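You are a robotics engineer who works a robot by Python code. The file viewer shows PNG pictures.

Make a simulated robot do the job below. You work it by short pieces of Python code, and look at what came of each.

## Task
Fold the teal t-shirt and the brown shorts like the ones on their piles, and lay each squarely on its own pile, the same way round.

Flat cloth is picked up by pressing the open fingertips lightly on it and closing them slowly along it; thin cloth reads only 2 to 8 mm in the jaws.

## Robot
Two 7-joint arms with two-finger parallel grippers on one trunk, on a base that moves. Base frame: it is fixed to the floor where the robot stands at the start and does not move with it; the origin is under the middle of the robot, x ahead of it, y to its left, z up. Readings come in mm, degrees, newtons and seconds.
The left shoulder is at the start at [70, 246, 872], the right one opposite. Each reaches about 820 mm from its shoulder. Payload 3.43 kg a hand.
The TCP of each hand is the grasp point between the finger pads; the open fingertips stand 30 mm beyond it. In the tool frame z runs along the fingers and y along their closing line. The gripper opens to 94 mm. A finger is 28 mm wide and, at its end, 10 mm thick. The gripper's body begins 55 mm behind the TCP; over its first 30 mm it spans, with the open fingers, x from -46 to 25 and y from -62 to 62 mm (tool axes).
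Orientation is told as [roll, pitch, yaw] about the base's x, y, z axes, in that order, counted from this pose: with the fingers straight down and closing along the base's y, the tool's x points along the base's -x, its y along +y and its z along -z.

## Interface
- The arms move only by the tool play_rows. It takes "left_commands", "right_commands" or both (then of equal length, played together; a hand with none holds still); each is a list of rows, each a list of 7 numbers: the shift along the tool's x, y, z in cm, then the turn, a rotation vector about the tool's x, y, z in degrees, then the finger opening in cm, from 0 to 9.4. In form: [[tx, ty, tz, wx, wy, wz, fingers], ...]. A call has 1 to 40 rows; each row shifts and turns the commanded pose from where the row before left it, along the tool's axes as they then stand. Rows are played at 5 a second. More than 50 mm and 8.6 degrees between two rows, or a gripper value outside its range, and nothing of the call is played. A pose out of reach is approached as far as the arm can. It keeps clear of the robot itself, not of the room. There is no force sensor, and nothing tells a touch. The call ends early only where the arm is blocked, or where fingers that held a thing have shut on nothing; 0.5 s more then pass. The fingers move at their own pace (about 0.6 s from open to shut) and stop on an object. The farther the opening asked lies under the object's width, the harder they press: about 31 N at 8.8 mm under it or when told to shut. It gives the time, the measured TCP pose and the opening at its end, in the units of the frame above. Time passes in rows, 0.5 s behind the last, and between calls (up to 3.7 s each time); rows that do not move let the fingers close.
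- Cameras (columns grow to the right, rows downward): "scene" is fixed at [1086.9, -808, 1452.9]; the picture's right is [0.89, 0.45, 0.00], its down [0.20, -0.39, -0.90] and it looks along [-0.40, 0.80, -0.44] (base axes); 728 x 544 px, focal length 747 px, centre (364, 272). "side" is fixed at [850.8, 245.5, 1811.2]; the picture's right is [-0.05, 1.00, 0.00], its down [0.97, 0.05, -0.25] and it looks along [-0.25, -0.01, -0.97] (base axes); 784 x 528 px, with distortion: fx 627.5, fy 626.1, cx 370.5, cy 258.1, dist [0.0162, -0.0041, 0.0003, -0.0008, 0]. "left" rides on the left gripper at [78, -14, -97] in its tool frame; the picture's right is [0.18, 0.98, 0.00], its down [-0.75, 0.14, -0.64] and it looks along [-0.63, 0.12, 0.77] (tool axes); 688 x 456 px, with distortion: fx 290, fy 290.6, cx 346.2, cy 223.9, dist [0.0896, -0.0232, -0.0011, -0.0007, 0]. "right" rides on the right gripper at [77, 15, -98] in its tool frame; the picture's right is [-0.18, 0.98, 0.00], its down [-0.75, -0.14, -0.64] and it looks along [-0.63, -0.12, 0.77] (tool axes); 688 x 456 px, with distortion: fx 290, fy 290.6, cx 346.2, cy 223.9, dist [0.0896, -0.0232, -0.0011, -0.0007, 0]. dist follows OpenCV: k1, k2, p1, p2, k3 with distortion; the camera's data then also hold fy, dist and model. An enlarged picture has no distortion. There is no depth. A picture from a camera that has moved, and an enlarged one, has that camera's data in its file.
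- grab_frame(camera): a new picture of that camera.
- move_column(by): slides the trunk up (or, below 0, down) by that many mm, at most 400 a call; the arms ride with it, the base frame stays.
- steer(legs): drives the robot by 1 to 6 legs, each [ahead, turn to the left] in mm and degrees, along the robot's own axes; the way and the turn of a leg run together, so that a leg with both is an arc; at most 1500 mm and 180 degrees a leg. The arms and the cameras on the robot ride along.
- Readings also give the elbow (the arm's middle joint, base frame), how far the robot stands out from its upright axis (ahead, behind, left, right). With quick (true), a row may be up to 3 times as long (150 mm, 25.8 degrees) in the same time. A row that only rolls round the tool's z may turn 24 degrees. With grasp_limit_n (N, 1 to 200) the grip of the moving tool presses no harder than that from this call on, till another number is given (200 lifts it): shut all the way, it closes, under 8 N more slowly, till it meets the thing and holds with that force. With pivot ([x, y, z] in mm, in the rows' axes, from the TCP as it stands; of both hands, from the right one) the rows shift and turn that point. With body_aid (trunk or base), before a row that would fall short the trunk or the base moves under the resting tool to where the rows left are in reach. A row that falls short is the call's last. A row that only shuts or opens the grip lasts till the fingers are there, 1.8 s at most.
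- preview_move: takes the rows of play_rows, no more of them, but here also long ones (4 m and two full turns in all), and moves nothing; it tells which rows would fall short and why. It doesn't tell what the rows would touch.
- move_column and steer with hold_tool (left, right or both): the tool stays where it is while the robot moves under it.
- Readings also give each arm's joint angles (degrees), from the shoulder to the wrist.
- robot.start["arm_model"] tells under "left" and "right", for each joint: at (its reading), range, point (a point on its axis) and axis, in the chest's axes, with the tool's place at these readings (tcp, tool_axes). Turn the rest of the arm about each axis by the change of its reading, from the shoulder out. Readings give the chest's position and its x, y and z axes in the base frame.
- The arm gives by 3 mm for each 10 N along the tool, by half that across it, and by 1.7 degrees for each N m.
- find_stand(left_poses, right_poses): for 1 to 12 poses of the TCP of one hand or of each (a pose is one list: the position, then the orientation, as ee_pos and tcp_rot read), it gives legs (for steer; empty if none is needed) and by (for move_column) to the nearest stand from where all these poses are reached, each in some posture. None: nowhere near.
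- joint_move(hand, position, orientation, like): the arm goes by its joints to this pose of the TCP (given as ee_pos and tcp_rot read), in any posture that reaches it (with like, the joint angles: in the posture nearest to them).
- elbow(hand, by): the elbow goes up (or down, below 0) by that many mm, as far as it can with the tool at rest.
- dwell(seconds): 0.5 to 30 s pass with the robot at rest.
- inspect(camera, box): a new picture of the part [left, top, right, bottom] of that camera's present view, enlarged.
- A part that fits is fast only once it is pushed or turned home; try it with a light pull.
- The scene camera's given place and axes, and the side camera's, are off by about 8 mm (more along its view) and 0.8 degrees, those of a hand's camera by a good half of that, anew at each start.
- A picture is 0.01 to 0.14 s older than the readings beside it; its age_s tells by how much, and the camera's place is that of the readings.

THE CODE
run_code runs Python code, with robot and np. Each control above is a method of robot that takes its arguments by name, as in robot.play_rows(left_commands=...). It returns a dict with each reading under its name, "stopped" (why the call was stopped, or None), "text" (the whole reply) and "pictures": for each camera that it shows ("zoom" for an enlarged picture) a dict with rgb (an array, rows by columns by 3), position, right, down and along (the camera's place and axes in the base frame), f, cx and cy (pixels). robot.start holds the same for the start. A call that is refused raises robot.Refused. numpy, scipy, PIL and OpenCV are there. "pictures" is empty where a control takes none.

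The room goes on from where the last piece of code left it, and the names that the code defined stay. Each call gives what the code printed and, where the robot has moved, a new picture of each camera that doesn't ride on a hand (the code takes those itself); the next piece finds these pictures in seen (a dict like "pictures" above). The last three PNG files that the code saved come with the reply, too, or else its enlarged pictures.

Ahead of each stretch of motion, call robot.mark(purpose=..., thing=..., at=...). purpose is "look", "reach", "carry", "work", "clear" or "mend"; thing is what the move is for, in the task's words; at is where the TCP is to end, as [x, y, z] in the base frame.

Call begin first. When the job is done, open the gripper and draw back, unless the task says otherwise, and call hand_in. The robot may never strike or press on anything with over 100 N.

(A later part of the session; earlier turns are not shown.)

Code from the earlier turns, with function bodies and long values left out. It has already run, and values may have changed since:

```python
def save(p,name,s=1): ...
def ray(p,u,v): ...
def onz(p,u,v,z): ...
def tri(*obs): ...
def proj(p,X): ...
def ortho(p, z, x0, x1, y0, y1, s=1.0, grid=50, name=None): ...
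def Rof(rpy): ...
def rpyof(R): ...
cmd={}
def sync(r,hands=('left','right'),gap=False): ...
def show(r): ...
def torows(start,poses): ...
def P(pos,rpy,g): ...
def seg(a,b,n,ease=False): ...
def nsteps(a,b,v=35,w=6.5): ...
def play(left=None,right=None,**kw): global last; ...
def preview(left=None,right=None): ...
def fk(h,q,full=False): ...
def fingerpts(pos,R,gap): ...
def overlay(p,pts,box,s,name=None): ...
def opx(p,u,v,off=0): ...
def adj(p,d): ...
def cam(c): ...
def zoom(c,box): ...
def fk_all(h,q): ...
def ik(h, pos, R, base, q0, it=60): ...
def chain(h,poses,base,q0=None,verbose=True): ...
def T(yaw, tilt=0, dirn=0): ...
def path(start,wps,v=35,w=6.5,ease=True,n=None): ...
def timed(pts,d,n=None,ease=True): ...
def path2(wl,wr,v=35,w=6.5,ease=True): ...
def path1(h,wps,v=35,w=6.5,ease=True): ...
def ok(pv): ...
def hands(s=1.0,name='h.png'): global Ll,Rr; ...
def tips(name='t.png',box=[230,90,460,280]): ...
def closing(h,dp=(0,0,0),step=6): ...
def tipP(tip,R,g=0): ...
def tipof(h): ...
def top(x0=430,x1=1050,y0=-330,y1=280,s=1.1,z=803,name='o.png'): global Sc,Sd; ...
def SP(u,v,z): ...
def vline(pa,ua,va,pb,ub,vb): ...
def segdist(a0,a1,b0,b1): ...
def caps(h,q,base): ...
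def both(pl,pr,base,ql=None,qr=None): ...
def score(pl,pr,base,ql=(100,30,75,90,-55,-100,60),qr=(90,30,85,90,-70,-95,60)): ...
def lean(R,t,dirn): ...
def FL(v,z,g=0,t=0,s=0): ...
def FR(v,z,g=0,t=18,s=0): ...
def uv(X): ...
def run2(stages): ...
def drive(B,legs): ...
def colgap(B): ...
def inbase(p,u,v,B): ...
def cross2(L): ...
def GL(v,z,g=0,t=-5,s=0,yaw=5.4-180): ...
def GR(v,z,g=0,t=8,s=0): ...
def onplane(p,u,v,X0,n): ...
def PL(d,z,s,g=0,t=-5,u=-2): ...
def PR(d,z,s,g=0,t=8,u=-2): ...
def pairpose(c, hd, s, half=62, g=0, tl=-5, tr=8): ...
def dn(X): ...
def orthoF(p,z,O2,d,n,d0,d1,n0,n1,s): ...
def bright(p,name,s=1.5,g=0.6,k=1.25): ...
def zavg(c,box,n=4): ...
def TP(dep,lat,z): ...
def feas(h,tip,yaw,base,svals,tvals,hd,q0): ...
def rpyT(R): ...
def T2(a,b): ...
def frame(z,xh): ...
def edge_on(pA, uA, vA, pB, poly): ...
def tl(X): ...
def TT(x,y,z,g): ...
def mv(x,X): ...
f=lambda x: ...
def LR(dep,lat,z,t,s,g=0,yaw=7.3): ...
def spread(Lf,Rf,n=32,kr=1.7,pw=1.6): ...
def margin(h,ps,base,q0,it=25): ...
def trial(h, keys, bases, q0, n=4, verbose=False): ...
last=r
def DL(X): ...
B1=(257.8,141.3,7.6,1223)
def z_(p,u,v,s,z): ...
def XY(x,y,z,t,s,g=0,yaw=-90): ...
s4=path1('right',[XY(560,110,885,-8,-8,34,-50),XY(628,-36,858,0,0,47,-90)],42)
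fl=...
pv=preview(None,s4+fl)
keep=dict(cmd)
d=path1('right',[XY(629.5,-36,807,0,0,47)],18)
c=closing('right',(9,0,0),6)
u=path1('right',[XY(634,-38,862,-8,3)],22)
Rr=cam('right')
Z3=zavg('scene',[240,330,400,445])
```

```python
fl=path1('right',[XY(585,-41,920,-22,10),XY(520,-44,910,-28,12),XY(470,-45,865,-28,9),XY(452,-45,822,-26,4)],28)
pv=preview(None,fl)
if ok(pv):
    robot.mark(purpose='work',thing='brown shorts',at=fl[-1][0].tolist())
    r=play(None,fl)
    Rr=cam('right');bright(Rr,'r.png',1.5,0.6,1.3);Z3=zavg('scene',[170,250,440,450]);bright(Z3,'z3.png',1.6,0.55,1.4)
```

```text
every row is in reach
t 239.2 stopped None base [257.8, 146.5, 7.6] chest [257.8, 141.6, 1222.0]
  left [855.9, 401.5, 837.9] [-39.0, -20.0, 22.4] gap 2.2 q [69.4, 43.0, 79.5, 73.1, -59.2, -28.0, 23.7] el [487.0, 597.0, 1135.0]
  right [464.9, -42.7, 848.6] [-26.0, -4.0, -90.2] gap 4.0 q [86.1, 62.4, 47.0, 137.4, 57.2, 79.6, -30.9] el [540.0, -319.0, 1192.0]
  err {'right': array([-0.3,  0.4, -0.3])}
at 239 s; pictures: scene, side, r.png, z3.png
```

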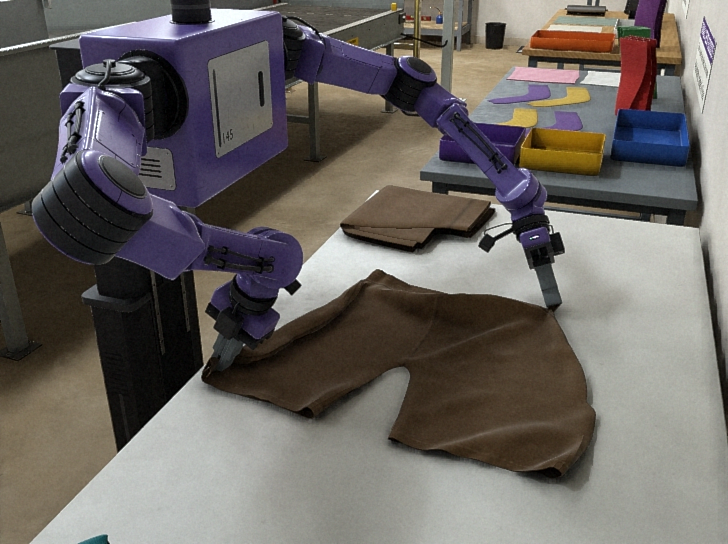

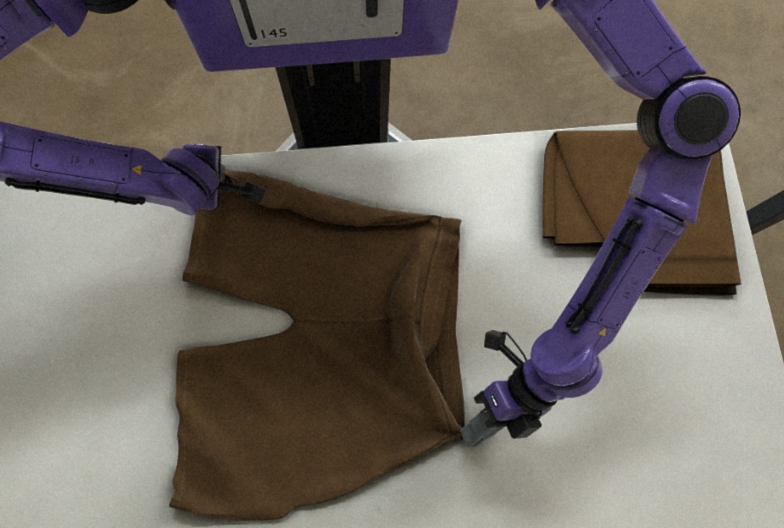

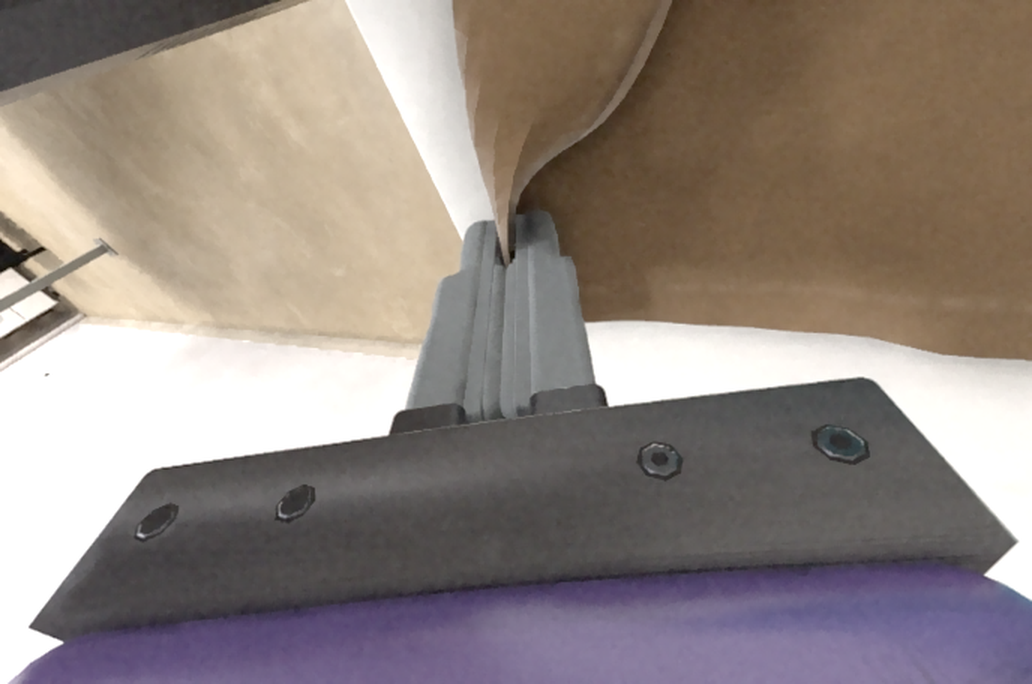

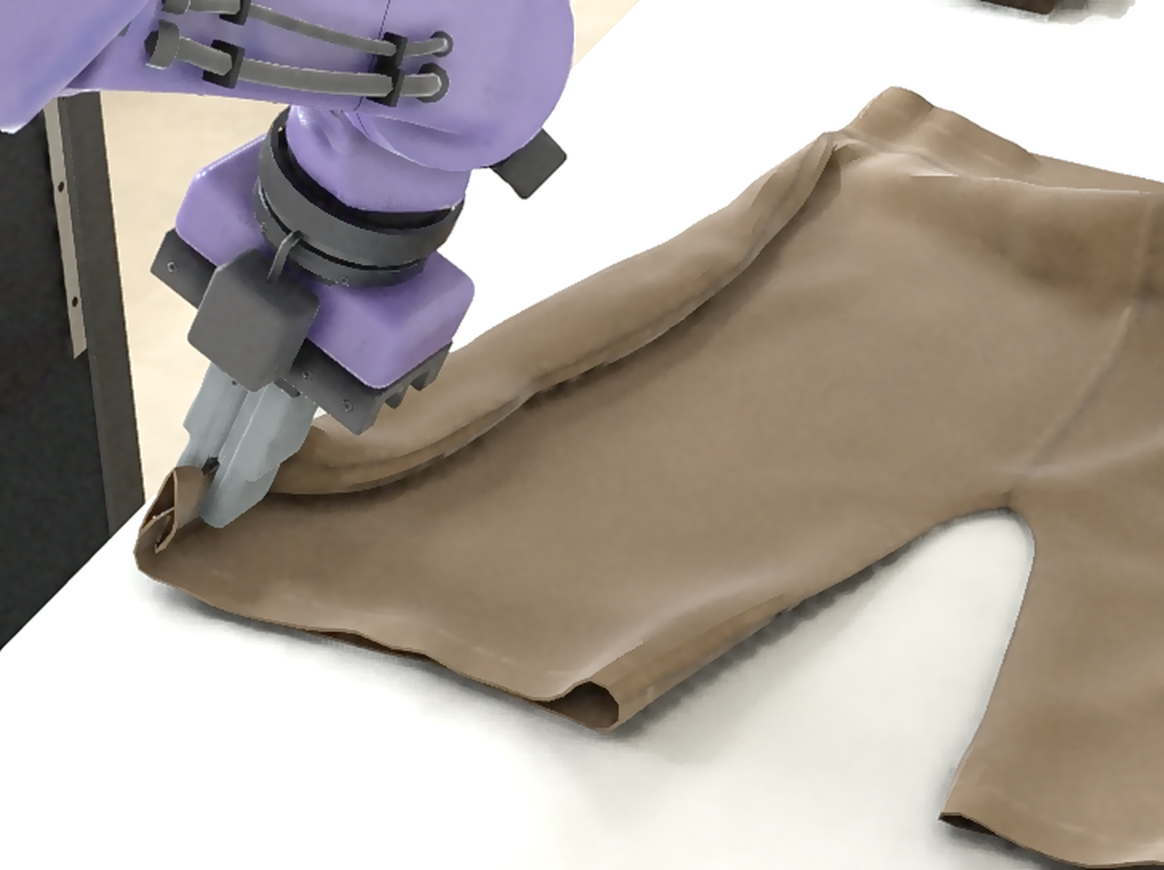

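```python
keep=dict(cmd)
# open with the far finger still, sink, brush outward, rise
o=[XY(448,-45,819,-25,3,12),XY(441,-45,820,-24,2,26),XY(440,-45,818,-24,2,26)];cmd['right']=o[-1]
br=path1('right',[XY(410,-44,815,-27,3,26),XY(378,-43,815,-30,4,24)],16,ease=False);cmd['right']=br[-1]
up=path1('right',[XY(385,-10,850,-32,3,14),XY(440,60,875,-25,0,8)],30)
cmd.update(keep)
_=chain('right',(o+br+up)[::2],B1)
pv=preview(None,o+br+up)
if ok(pv):
    robot.mark(purpose='work',thing='brown shorts',at=br[-1][0].tolist())
    r=play(None,o+br+up)
    Rr=cam('right');bright(Rr,'r.png',1.5,0.6,1.3);Z3=zavg('scene',[170,250,440,450]);bright(Z3,'z3.png',1.6,0.55,1.4)
```

```text
right [460.7 -43.6 846.2] err 0.0 [ 86.  64.  46. 138.  55.  78. -30.] elbow [ 537. -322. 1191.]
right [452.2 -44.  845.4] err 0.0 [ 85.  65.  45. 140.  52.  77. -29.] elbow [ 531. -327. 1190.]
right [422.7 -42.6 841.7] err 0.0 [ 82.  63.  44. 141.  51.  76. -25.] elbow [ 536. -322. 1181.]
right [393.  -41.2 840.9] err 0.0 [ 79.  61.  43. 142.  50.  76. -21.] elbow [ 540. -316. 1172.]
right [399.5 -12.9 872.5] err 0.9 [ 80.  58.  50. 144.  57.  79. -20.] elbow [ 557. -303. 1176.]
right [421.8  26.8 894.5] err 0.0 [ 82.  51.  57. 144.  61.  80. -15.] elbow [ 582. -276. 1179.]
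right [452.7  60.  902.2] err 0.1 [ 83.  45.  63. 139.  64.  81. -15.] elbow [ 601. -251. 1182.]
every row is in reach
t 242.6 stopped None base [257.8, 146.5, 7.6] chest [257.8, 141.6, 1223.1]
  left [856.0, 401.6, 837.9] [-39.0, -20.0, 22.4] gap 2.2 q [69.2, 42.9, 79.6, 72.9, -59.2, -27.9, 23.5] el [487.0, 595.9, 1136.0]
  right [451.8, 60.4, 902.5] [-24.8, -0.1, -89.9] gap 8.3 q [83.0, 44.8, 62.7, 139.4, 64.0, 80.7, -14.3] el [601.0, -250.0, 1182.0]
  err {'right': array([-0.9,  0.4,  0.3])}
at 243 s; pictures: scene, side, r.png, z3.png
```

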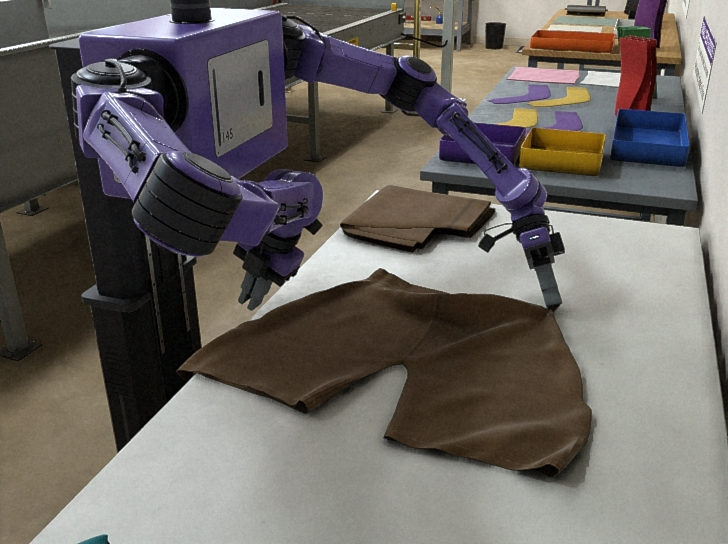

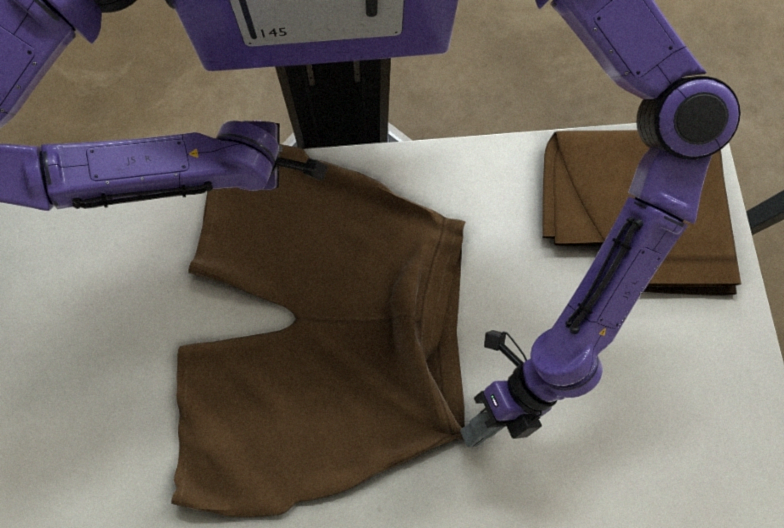

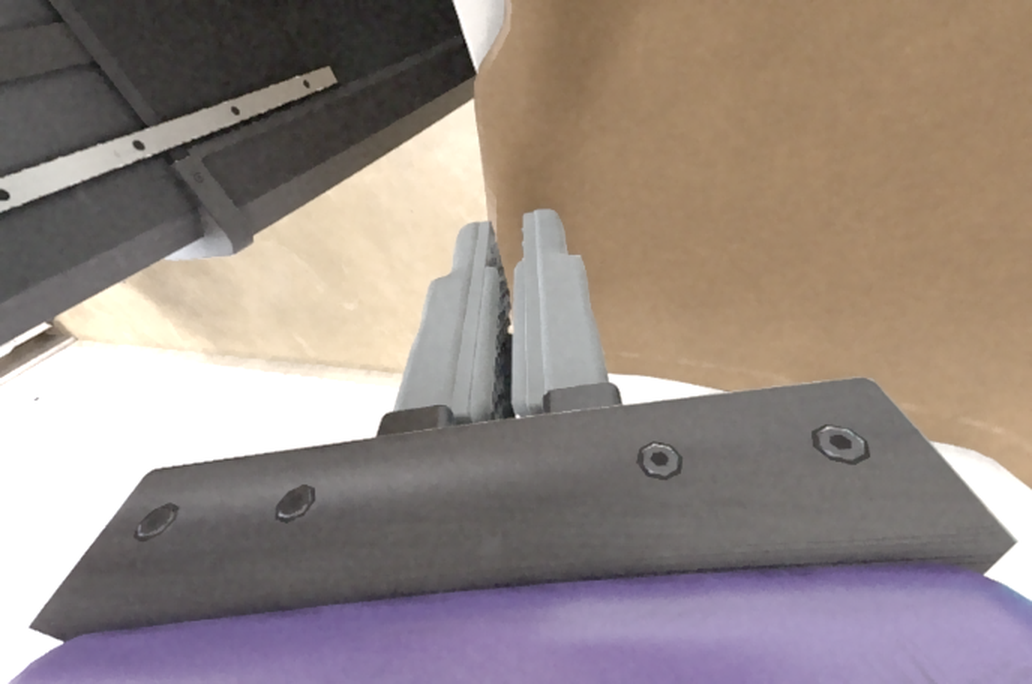

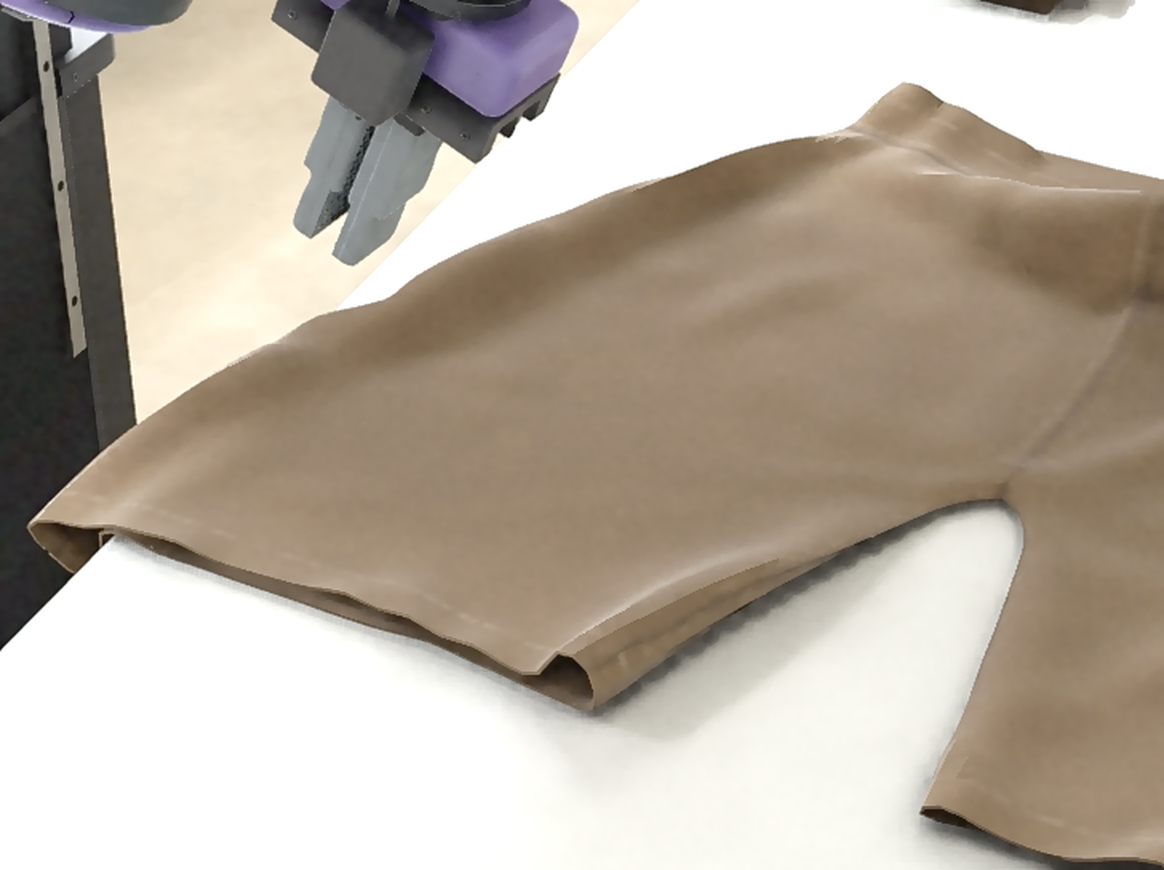

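```python
Ll=zavg('left',[200,20,500,220]);bright(Ll,'l.png',1.4,0.55,1.4)
Z2=zavg('scene',[440,380,620,500]);bright(Z2,'z2.png',1.4,0.55,1.4)
top(330,1060,-160,460,1.1)
```

```text
at 243 s; pictures: l.png, z2.png, o.png
```

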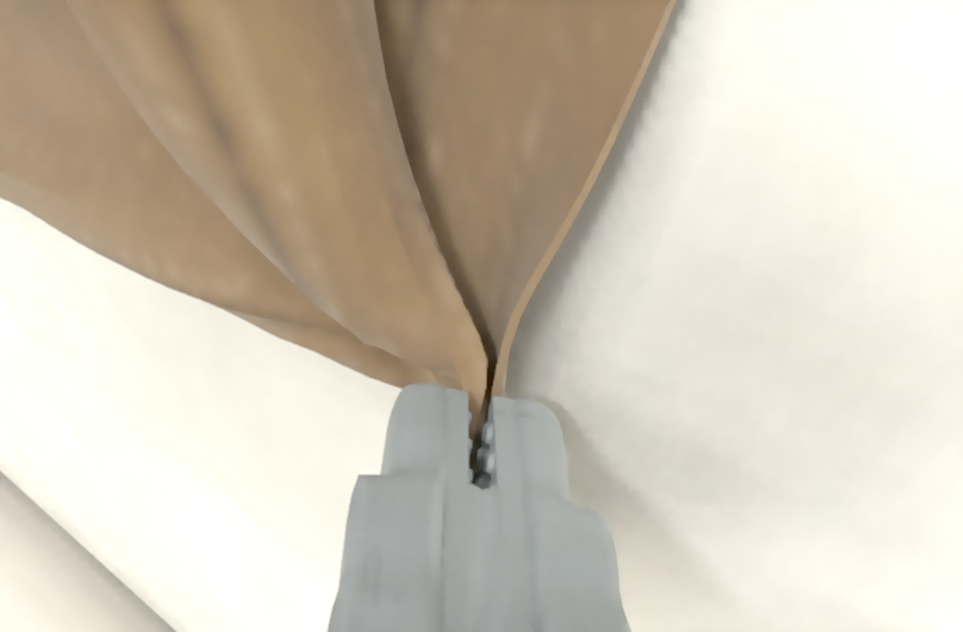

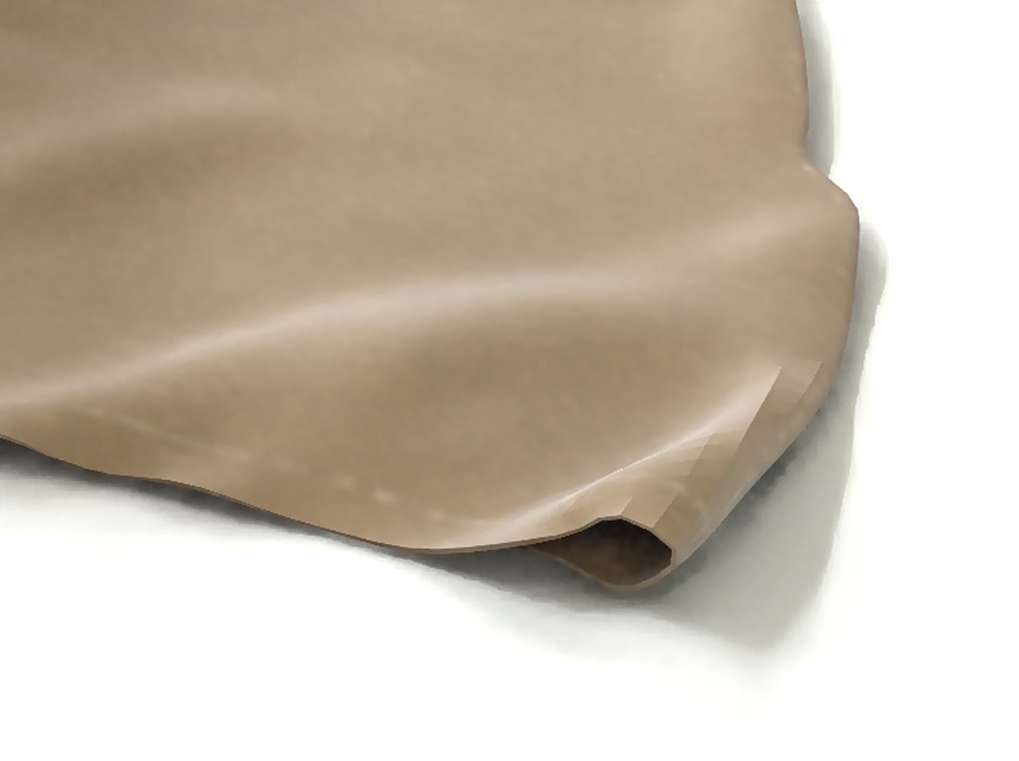

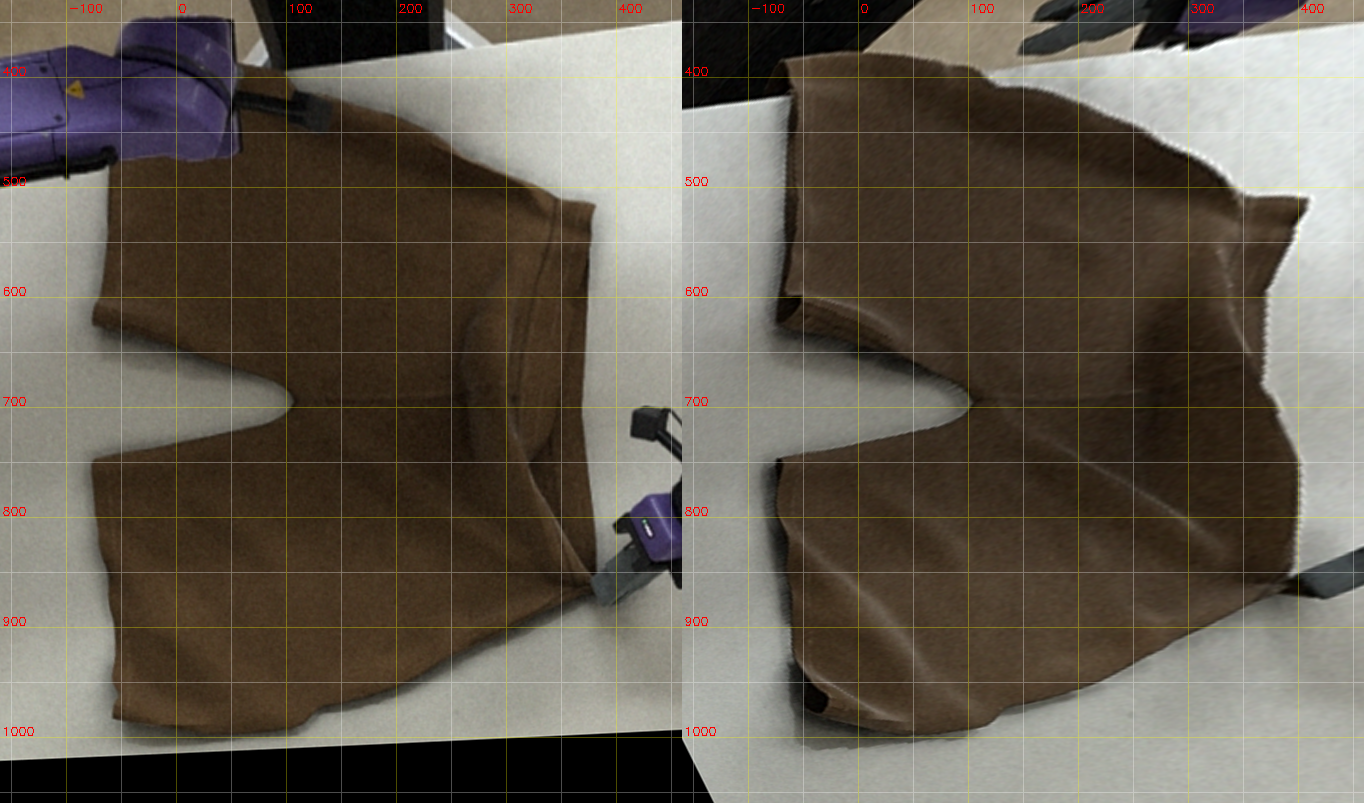

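```python
P1=zavg('side',[520,110,760,310]);bright(P1,'z1.png',1.6,0.55,1.3)
P2=zavg('scene',[330,170,510,260]);bright(P2,'z2.png',1.8,0.55,1.3)
```

```text
at 243 s; pictures: z1.png, z2.png
```

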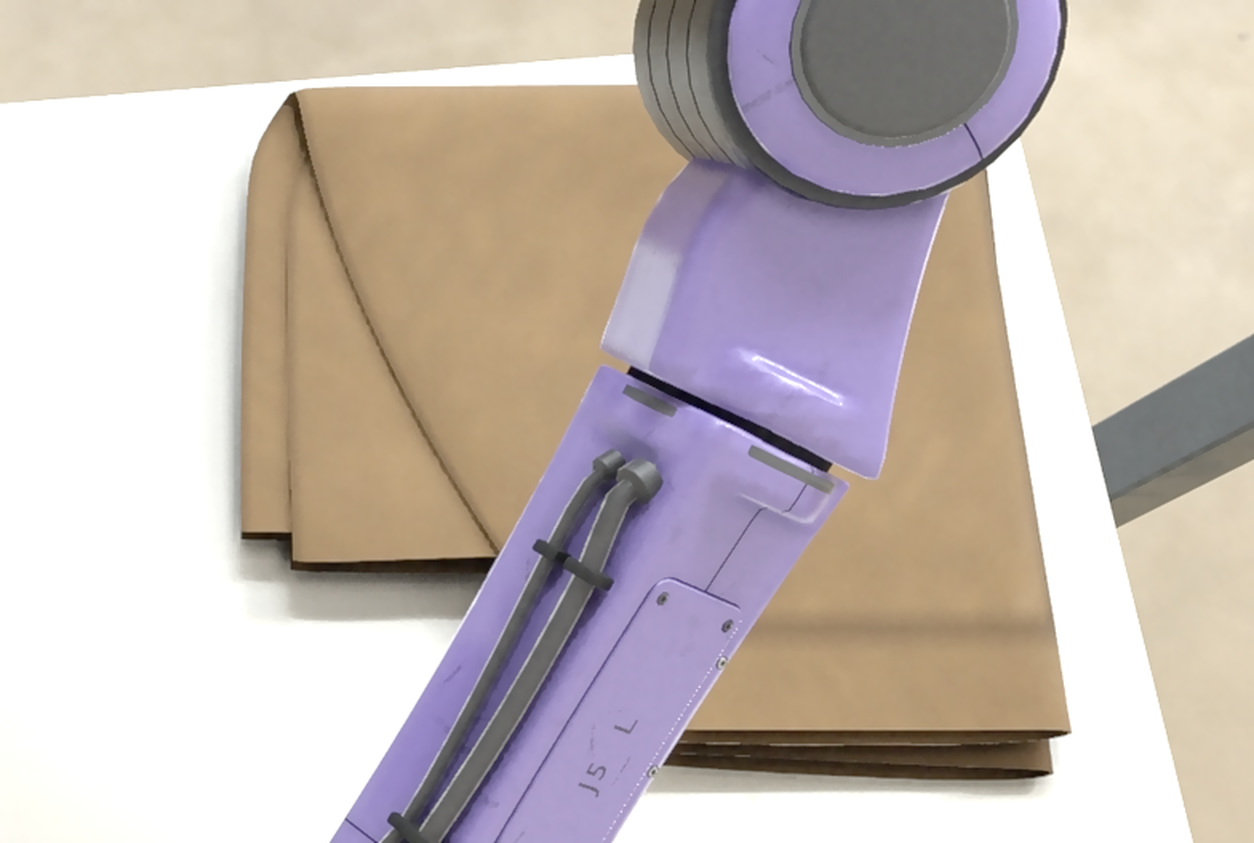

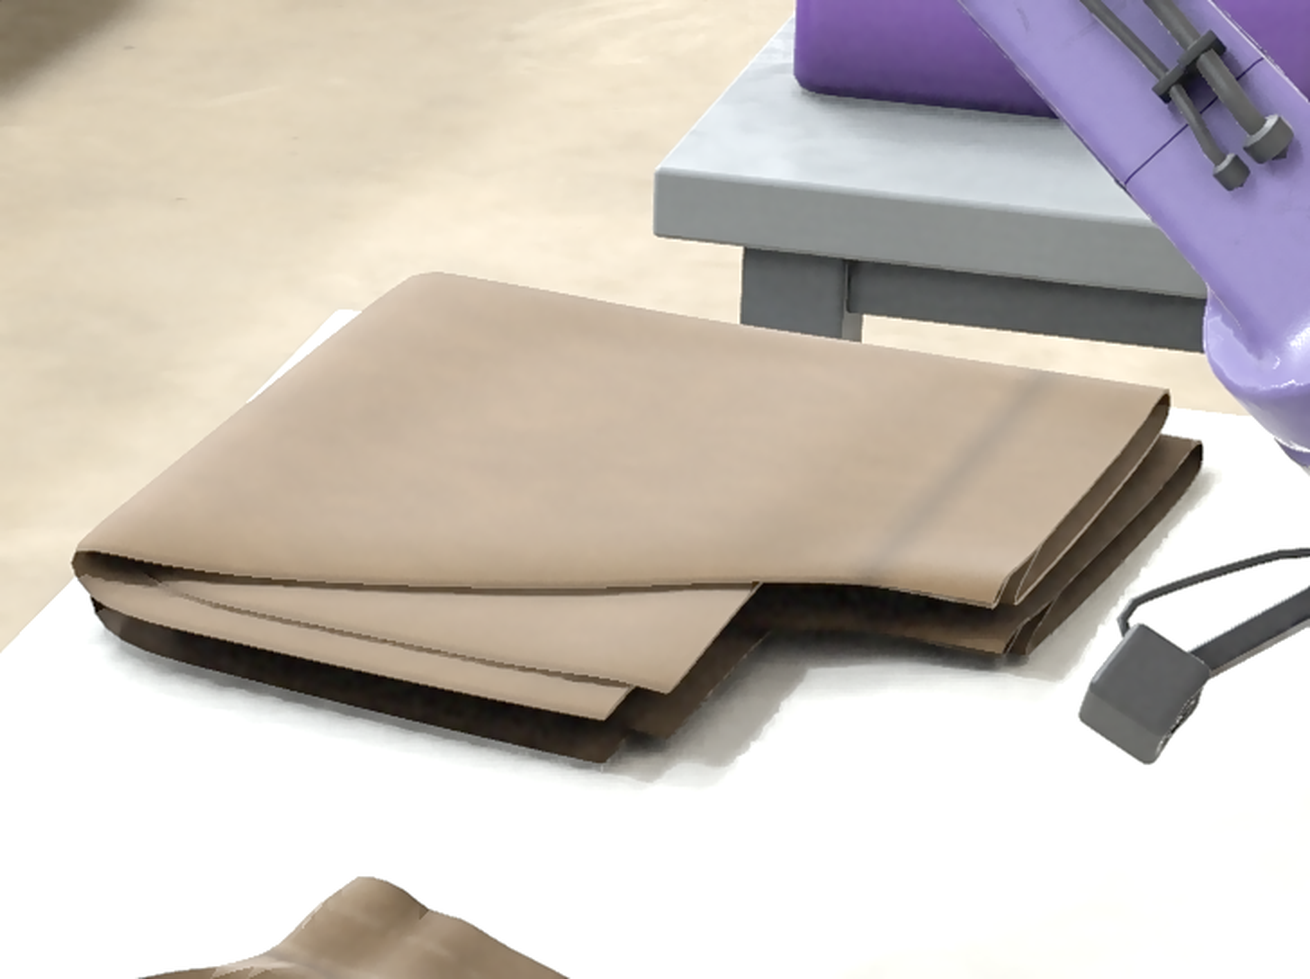

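```python
for nm,a_,b_ in (('waist centre top',(1070,731),(1168,390)),('waist centre lower',(1052,768),(1200,441)),('hem top inner leg',(293,561),(670,692)),('hem top outer leg',(242,532),(604,719)),('hem lower outer',(241,539),(604,763)),('fold side corner',(297,92),(80,547))):
    X,e=tri((P1,a_[0]/1.6,a_[1]/1.6),(P2,b_[0]/1.8,b_[1]/1.8));print(nm,X.round(),e)
print('waist side corner',z_(P2,997,607,1.8,835).round(),z_(P2,997,607,1.8,840).round())
print('fold centre corner',z_(P2,425,274,1.8,845).round(),z_(P2,425,274,1.8,850).round())
print('fold edge',z_(P1,400,88,1.6,840).round(),z_(P1,620,85,1.6,840).round(),'centre edge',z_(P1,985,168,1.6,845).round(),z_(P1,1030,480,1.6,845).round())
```

```text
waist centre top [609. 819. 823.] [0.2, 0.2]
waist centre lower [620. 820. 807.] [0.3, 0.3]
hem top inner leg [553. 527. 820.] [0.2, 0.2]
hem top outer leg [541. 508. 816.] [0.1, 0.1]
hem lower outer [539. 512. 800.] [0.3, 0.3]
fold side corner [357. 532. 827.] [0.1, 0.1]
waist side corner [629. 594. 835.] [633. 582. 840.]
fold centre corner [367. 759. 845.] [373. 746. 850.]
fold edge [359. 569. 840.] [354. 657. 840.] centre edge [387. 797. 845.] [516. 801. 845.]
at 243 s; pictures: none, as the robot has not moved
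```

```python
qR=np.array(last['right_joint angles']);qL=np.array(last['left_joint angles'])
print(tipof('left'))
for fw in (60,90,120,150):
    B2=drive(B1,[[fw,0]])
    q,e,m,cl,el=margin('right',XY(972,-27,800,0,0),B2,[60,30,70,60,70,50,-50],60)
    q2,e2,m2,cl2,el2=margin('left',cmd['left'],B2,qL,60)
    print(fw,np.round(B2),'R',q.round(),round(e),round(m),el.round(),'L',q2.round(),round(e2),round(m2),'col',round(colgap(B2)))
B2=drive(B1,[[110,0]])
B3=drive(B2,[[-230,0]]);print(B3)
PL=[cmd['left'],tipP([900,380,850],lean(T(-15,20,0),36,-90)),tipP([860,375,960],lean(T(-50,10,0),36,-90)),tipP([775,372,1015],lean(T(-80,5,0),36,-90))]
PR=[XY(972,-27,800,0,0),XY(990,-27,850,8,-5),XY(930,-28,1000,12,-15),XY(775,-32,1095,5,-20)]
ql,qr=both(PL,PR,B2,qL,[60,30,70,60,70,50,-50])
sh=np.array(B3[:2])-B2[:2]
PL2=[tipP([775,372,1015],lean(T(-80,5,0),36,-90)),tipP([640,376,940],lean(T(-85,25,0),30,-90)),tipP([565,380,825],lean(T(-85,40,0),25,-90))]
PR2=[XY(775,-32,1095,5,-20),XY(580,-32,990,10,-15),XY(455,-30,825,10,-5)]
both(PL2,PR2,B3,ql,qr)
```

```text
[871.6 387.2 815. ]
60 [ 317.  149.    8. 1223.] R [ 79.  27.  69.  49.  78.  76. -81.] 0 34 [ 695. -154. 1161.] L [ 76.  50.  68.  89. -74. -18.  38.] 0 55 col 125
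90 [ 347.  153.    8. 1223.] R [ 81.  34.  68.  63.  75.  74. -73.] 0 48 [ 716. -184. 1171.] L [ 81.  53.  61.  96. -87. -13.  50.] 0 48 col 95
120 [ 377.  157.    8. 1223.] R [ 82.  39.  67.  74.  72.  72. -67.] 0 59 [ 736. -206. 1179.] L [  82.   57.   58.  103. -106.  -12.   67.] 0 41 col 65
150 [ 406.  161.    8. 1223.] R [ 83.  44.  66.  83.  69.  71. -62.] 0 61 [ 755. -223. 1185.] L [  76.   62.   63.  109. -118.  -16.   77.] 0 35 col 35
(np.float64(138.854135169815), np.float64(125.42923316914532), 7.6, 1223)
[857. 401. 837.] [972. -27. 830.] err 0 0 clear 335 body cam ql [82, 55, 58, 101, -100, -12, 61] qr [82, 37, 67, 70, 73, 73, -69] elz 1182 1176
[890. 397. 873.] [986. -30. 880.] err 0 0 clear 332 body cam ql [80, 52, 70, 92, -57, -32, 10] qr [86, 45, 70, 80, 70, 68, -64] elz 1177 1197
[855. 392. 984.] [ 924.  -36. 1028.] err 0 0 clear 356 body cam ql [89, 60, 77, 103, -49, -58, -10] qr [101, 67, 74, 108, 72, 76, -62] elz 1213 1243
[ 772.  390. 1039.] [ 772.  -42. 1123.] err 0 0 clear 383 upper upper ql [93, 73, 82, 120, -46, -70, -29] qr [115, 88, 80, 135, 79, 97, -63] elz 1224 1235
[ 772.  390. 1039.] [ 772.  -42. 1123.] err 0 0 clear 383 upper upper ql [89, 30, 86, 48, -26, -90, -47] qr [107, 49, 77, 79, 87, 92, -81] elz 1214 1279
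[627. 390. 964.] [ 575.  -40. 1019.] err 0 0 clear 350 body cam ql [87, 67, 75, 112, -78, -42, -35] qr [105, 78, 70, 134, 64, 78, -47] elz 1208 1236
[546. 390. 846.] [450. -33. 854.] err 0 0 clear 302 body cam ql [56, 73, 80, 122, -164, -28, 20] qr [84, 68, 51, 142, 19, 74, -13] elz 1156 1190
at 243 s; pictures: none, as the robot has not moved
```

```python
robot.mark(purpose='reach',thing='brown shorts',at=[972,-27,830])
r=robot.steer(legs=[[80,0]],hold_tool='left');last=r;show(r);print(np.array(r['left_ee_pos'])-cmd['left'][0]);sync(r)
B2=(r['chest position'][0],r['chest position'][1],r['robot x, y, heading'][2],r['chest position'][2])
s=path1('right',[XY(780,5,900,-8,0,24),XY(972,-27,858,0,0,38)],45)
pv=preview(None,s)
if ok(pv):
    r=play(None,s)
    Rr=cam('right');bright(Rr,'r.png',1.8,0.6,1.3);Z3=zavg('scene',[470,380,630,500]);bright(Z3,'z3.png',1.4,0.55,1.4)
```

```text
t 245.0 stopped None base [338.3, 150.4, 7.3] chest [337.1, 151.7, 1222.6]
  left [856.8, 401.1, 837.9] [-39.0, -20.1, 22.4] gap 2.2 q [77.3, 53.5, 65.3, 94.5, -82.2, -15.8, 44.3] el [534.0, 643.0, 1168.0]
  right [531.1, 70.4, 902.6] [-24.8, -0.1, -90.0] gap 8.3 q [83.0, 44.8, 62.8, 139.4, 64.1, 80.8, -14.3] el [680.0, -240.0, 1182.0]
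[-0.2 -0.3  0.9]
every row is in reach
t 248.3 stopped None base [338.2, 150.4, 7.3] chest [337.5, 151.7, 1221.9]
  left [856.6, 401.1, 838.5] [-38.9, -20.0, 22.3] gap 2.2 q [77.6, 53.6, 65.1, 94.7, -82.4, -16.0, 44.8] el [533.0, 644.0, 1168.0]
  right [971.9, -26.8, 887.7] [-0.1, 0.1, -90.0] gap 38.9 q [88.4, 34.3, 66.4, 65.9, 76.9, 79.4, -75.4] el [708.0, -191.0, 1203.0]
  err {'right': array([-0.1,  0.2, -0.3])}
at 248 s; pictures: scene, side, r.png, z3.png
```

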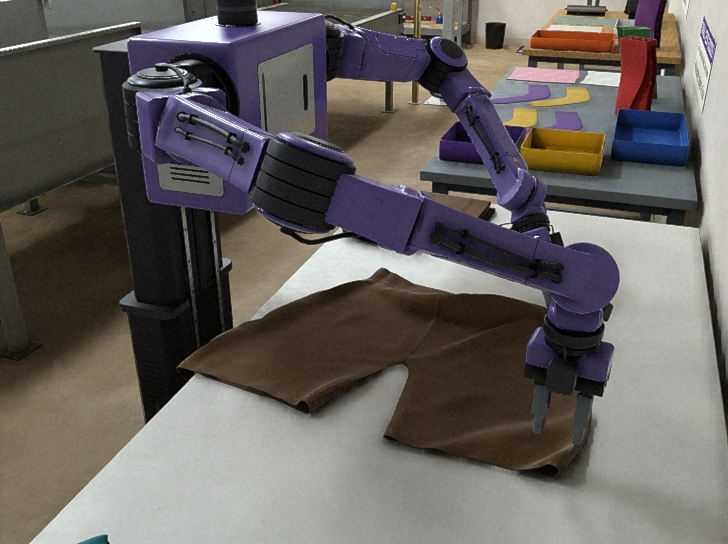

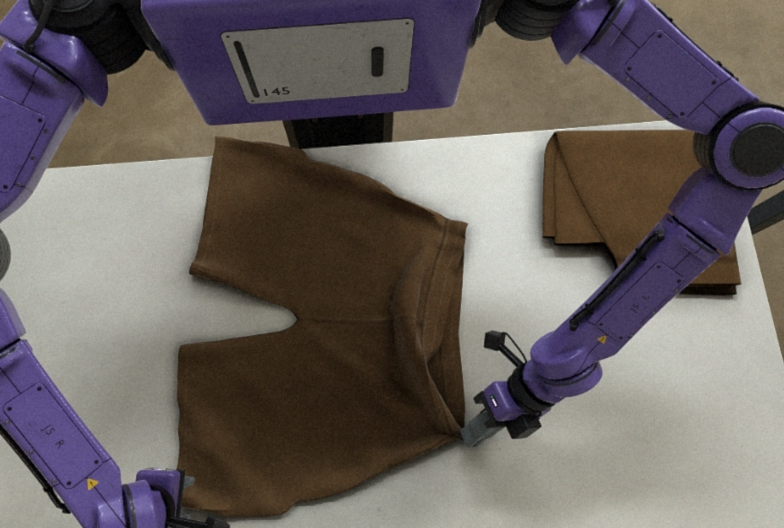

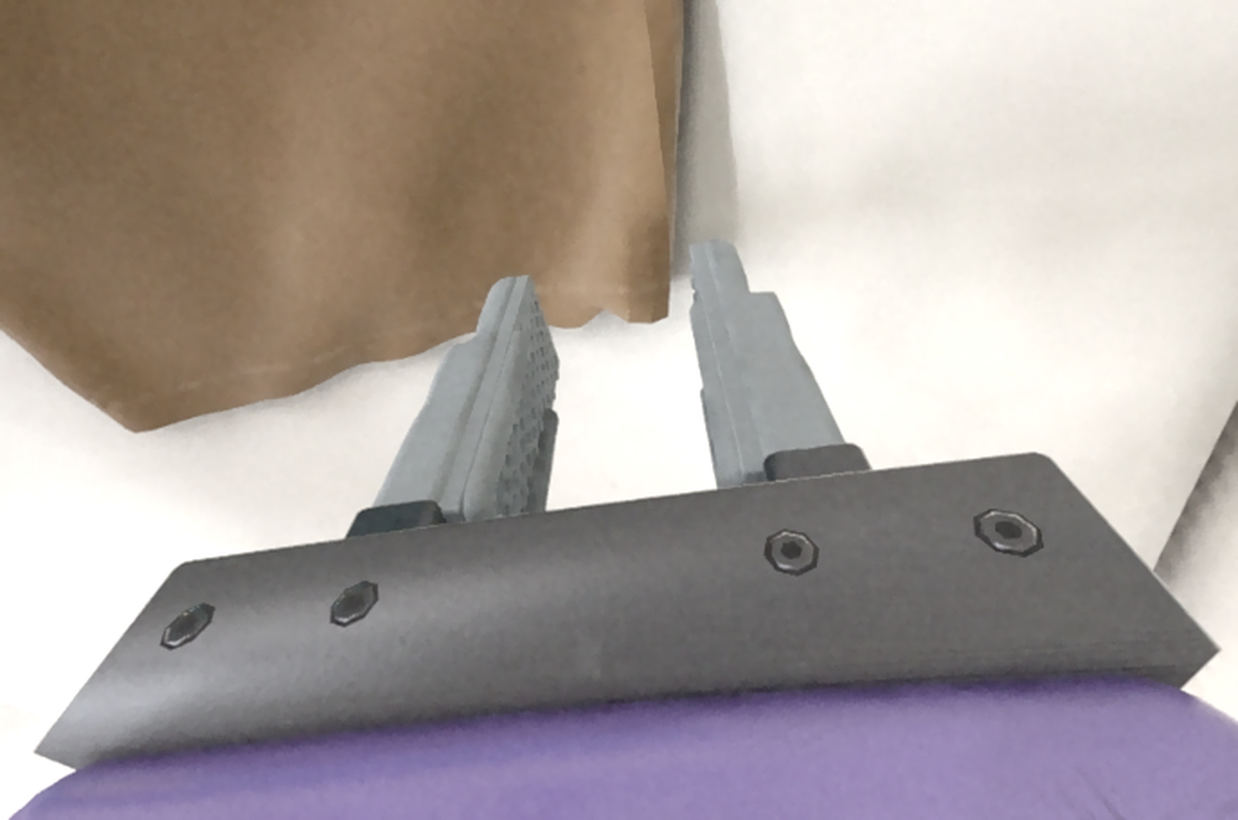

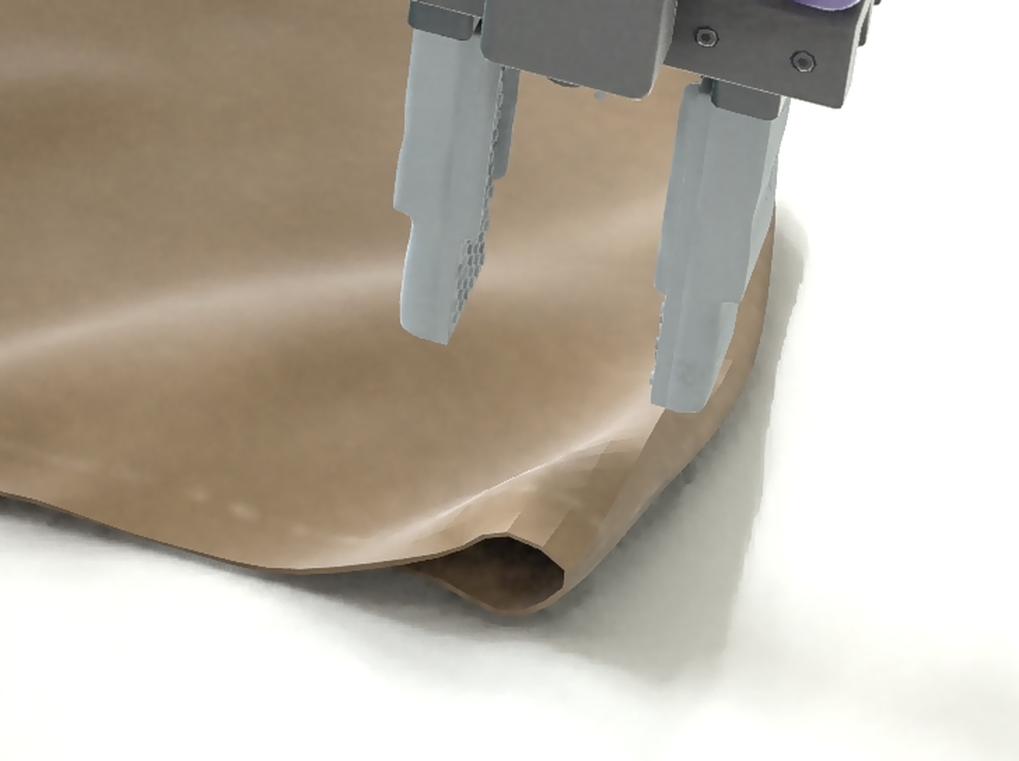

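```python
print(tri((Rr,668/1.8,317/1.8),(Z3,566/1.4,575/1.4)),tri((Rr,604/1.8,309/1.8),(Z3,506/1.4,534/1.4)))
for v,u in ((280,670),(230,672),(180,675),(100,679)): print(z_(Rr,u,v,1.8,812).round(1))
Sd=cam('side');Sc=cam('scene')
for nm,u,v,z in (('H2',216,137,800),('near inseam',191,271,803),('far inseam',179,347,803),('crotch',297,320,803),('W2',467,224,812),('hip',305,152,803)): print(nm,onz(Sd,u,v,z).round())
```

```text
(array([981.9, -52.1, 817.8]), [0.5, 0.5]) (array([963.9, -44.2, 817.4]), [3.6, 3.6])
[984.9 -40.7 812. ]
[987.9 -23.1 812. ]
[990.7  -7.8 812. ]
[994.3  13.1 812. ]
H2 [378. -57. 800.]
near inseam [623. -72. 803.]
far inseam [749. -76. 803.]
crotch [697. 110. 803.]
W2 [524. 383. 812.]
hip [401. 102. 803.]
at 248 s; pictures: none, as the robot has not moved
```

```python
keep=dict(cmd)
d=path1('right',[XY(977,-22,800.5,0,0,40)],18);cmd['right']=d[-1]
c=closing('right',(-18,0,0),6);cmd['right']=c[-1]
u=path1('right',[XY(964,-23,842,3,-2)],22)
cmd.update(keep)
r=play(None,d+c+u)
Rr=cam('right');bright(Rr,'r.png',1.5,0.6,1.3);Z3=zavg('scene',[470,380,630,500]);bright(Z3,'z3.png',1.4,0.55,1.4)
```

```text
t 251.5 stopped None base [338.2, 150.4, 7.3] chest [337.4, 151.8, 1221.9]
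  left [856.5, 401.0, 838.6] [-38.9, -20.0, 22.3] gap 2.2 q [77.6, 53.6, 65.1, 94.8, -82.4, -16.0, 44.7] el [533.0, 644.0, 1168.0]
  right [962.0, -23.9, 871.1] [2.9, 1.8, -89.9] gap 2.9 q [87.0, 37.4, 66.6, 71.4, 75.2, 73.0, -69.7] el [701.0, -206.0, 1197.0]
  err {'right': array([-0.4,  0.1, -0.8])}
at 251 s; pictures: scene, side, r.png, z3.png
```

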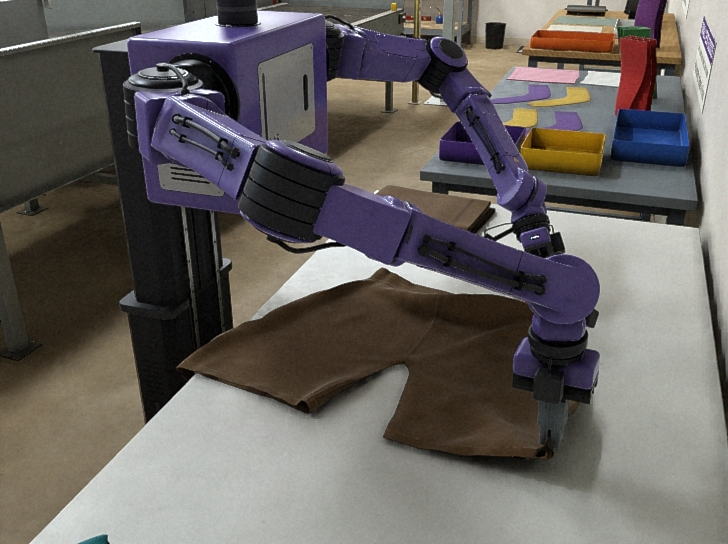

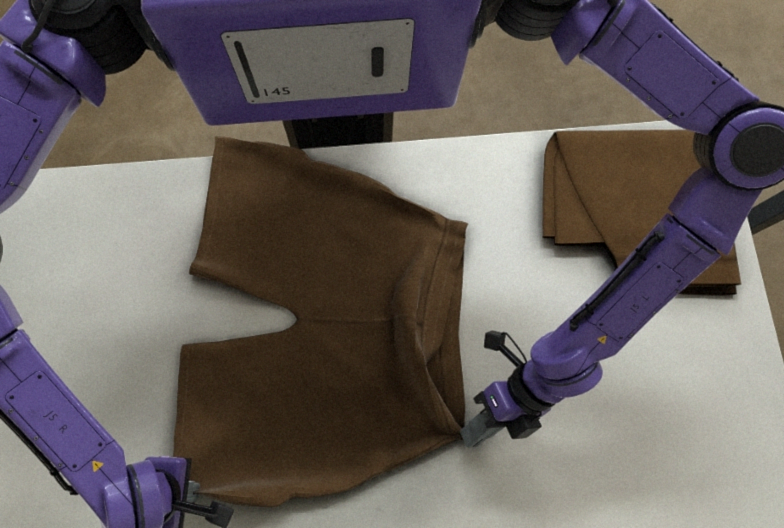

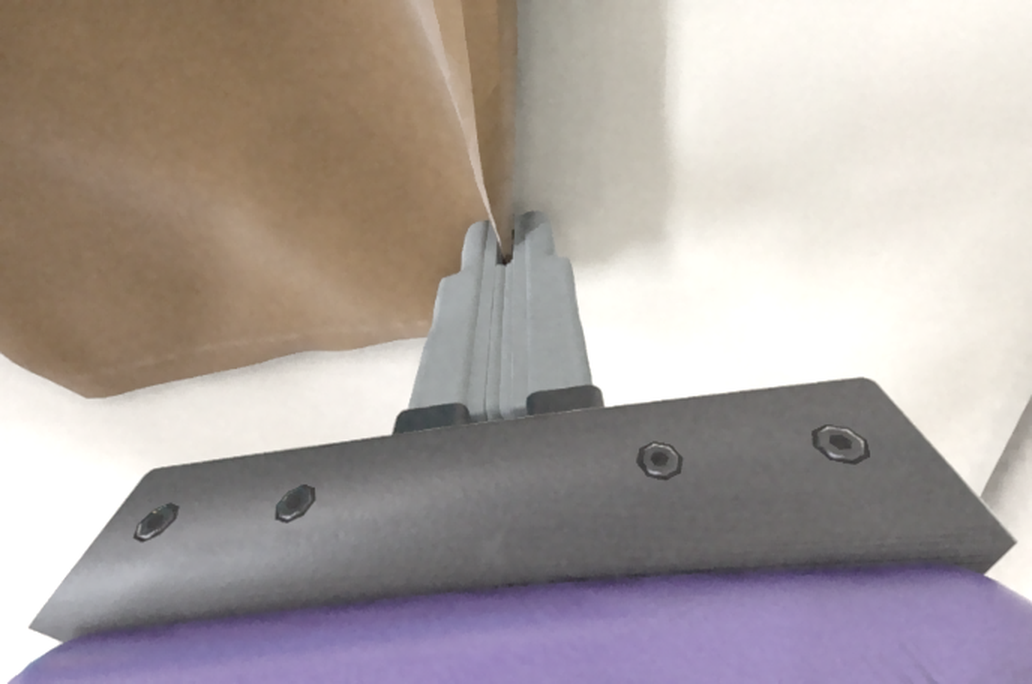

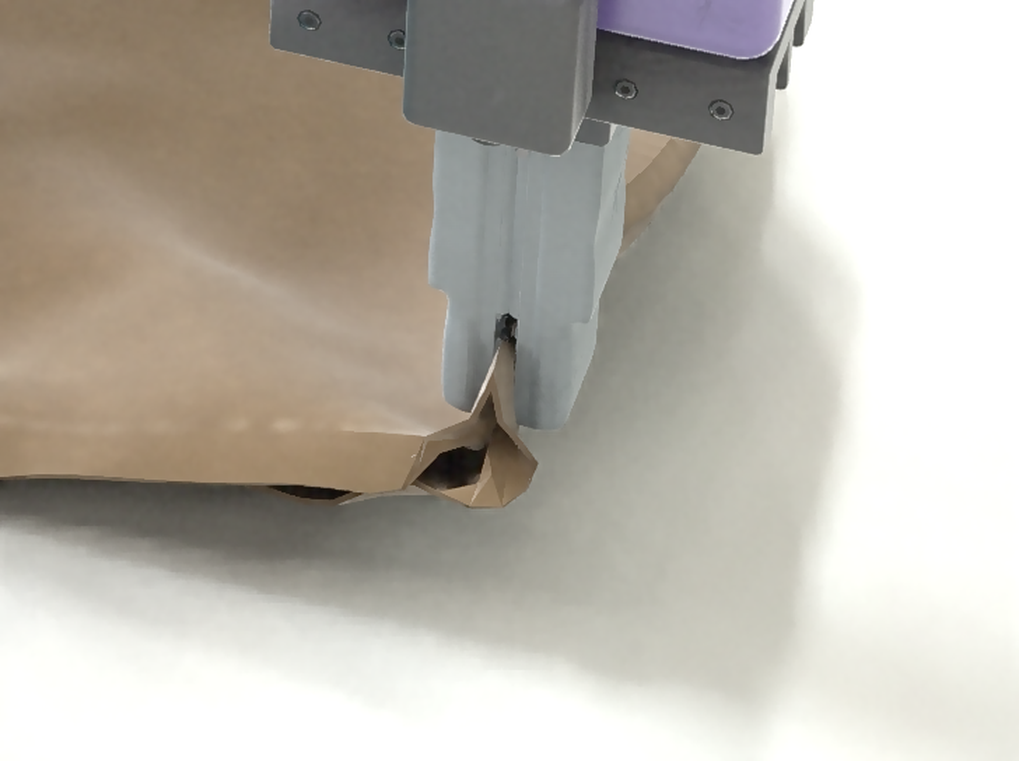

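```python
def YL(x,y,z,yaw,t,s,g=0): return tipP([x,y,z],lean(T(yaw,t,0),s,-90),g)
wl=[YL(912,386,840,-8,18,36),YL(897,388,900,-42,8,36),YL(852,392,947,-78,0,38)]
wr=[XY(984,-23,868,6,-5),XY(945,-21,955,8,-12),XY(865,-17,1022,4,-18)]
a,b=path2(wl,wr,28)
print(len(a),[round(np.linalg.norm((x[0]+30*x[1][:,2])-(y[0]+30*y[1][:,2]))) for x,y in zip(a,b)])
both(a[::4]+a[-1:],b[::4]+b[-1:],B2)
pv=preview(a,b)
if ok(pv):
    robot.mark(purpose='work',thing='brown shorts',at=b[-1][0].tolist())
    r=play(a,b)
    hands()
```

```text
17 [419, 418, 417, 416, 416, 416, 416, 416, 415, 415, 415, 415, 415, 415, 415, 416, 416]
[870. 401. 843.] [969. -24. 876.] err 0 0 clear 333 body cam ql [75, 52, 70, 90, -69, -22, 31] qr [87, 38, 67, 71, 76, 73, -70] elz 1161 1198
[902. 403. 873.] [979. -26. 910.] err 0 0 clear 336 body cam ql [72, 46, 82, 77, -49, -47, 7] qr [89, 41, 69, 73, 77, 72, -71] elz 1151 1210
[895. 405. 916.] [948. -27. 973.] err 0 0 clear 349 body cam ql [75, 47, 87, 77, -45, -63, -9] qr [96, 51, 71, 88, 77, 74, -68] elz 1163 1235
[877. 408. 950.] [ 906.  -27. 1021.] err 0 0 clear 369 body cam ql [75, 49, 91, 80, -41, -74, -27] qr [102, 59, 72, 100, 79, 79, -67] elz 1169 1249
[852. 410. 971.] [ 863.  -26. 1050.] err 0 0 clear 383 upper upper ql [75, 53, 94, 84, -38, -81, -40] qr [105, 66, 74, 109, 80, 83, -66] elz 1173 1252
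[852. 410. 971.] [ 863.  -26. 1050.] err 0 0 clear 383 upper upper ql [75, 53, 94, 84, -38, -81, -40] qr [105, 66, 74, 109, 80, 83, -66] elz 1173 1252
every row is in reach
t 255.5 stopped None base [338.2, 150.4, 7.3] chest [337.7, 151.6, 1220.5]
  left [852.5, 409.9, 970.8] [-9.3, -37.0, -74.8] gap 2.2 q [77.0, 52.8, 92.0, 84.7, -37.3, -79.9, -40.6] el [541.0, 640.0, 1177.0]
  right [862.7, -26.4, 1049.9] [4.0, 17.9, -89.9] gap 2.9 q [105.1, 66.3, 74.2, 109.2, 80.2, 83.1, -66.0] el [608.0, -318.0, 1250.0]
  err {'left': array([ 0.5, -0.6,  0.2]), 'right': array([-0.2, -0.2, -0.6])}
at 256 s; pictures: scene, side, h.png
```

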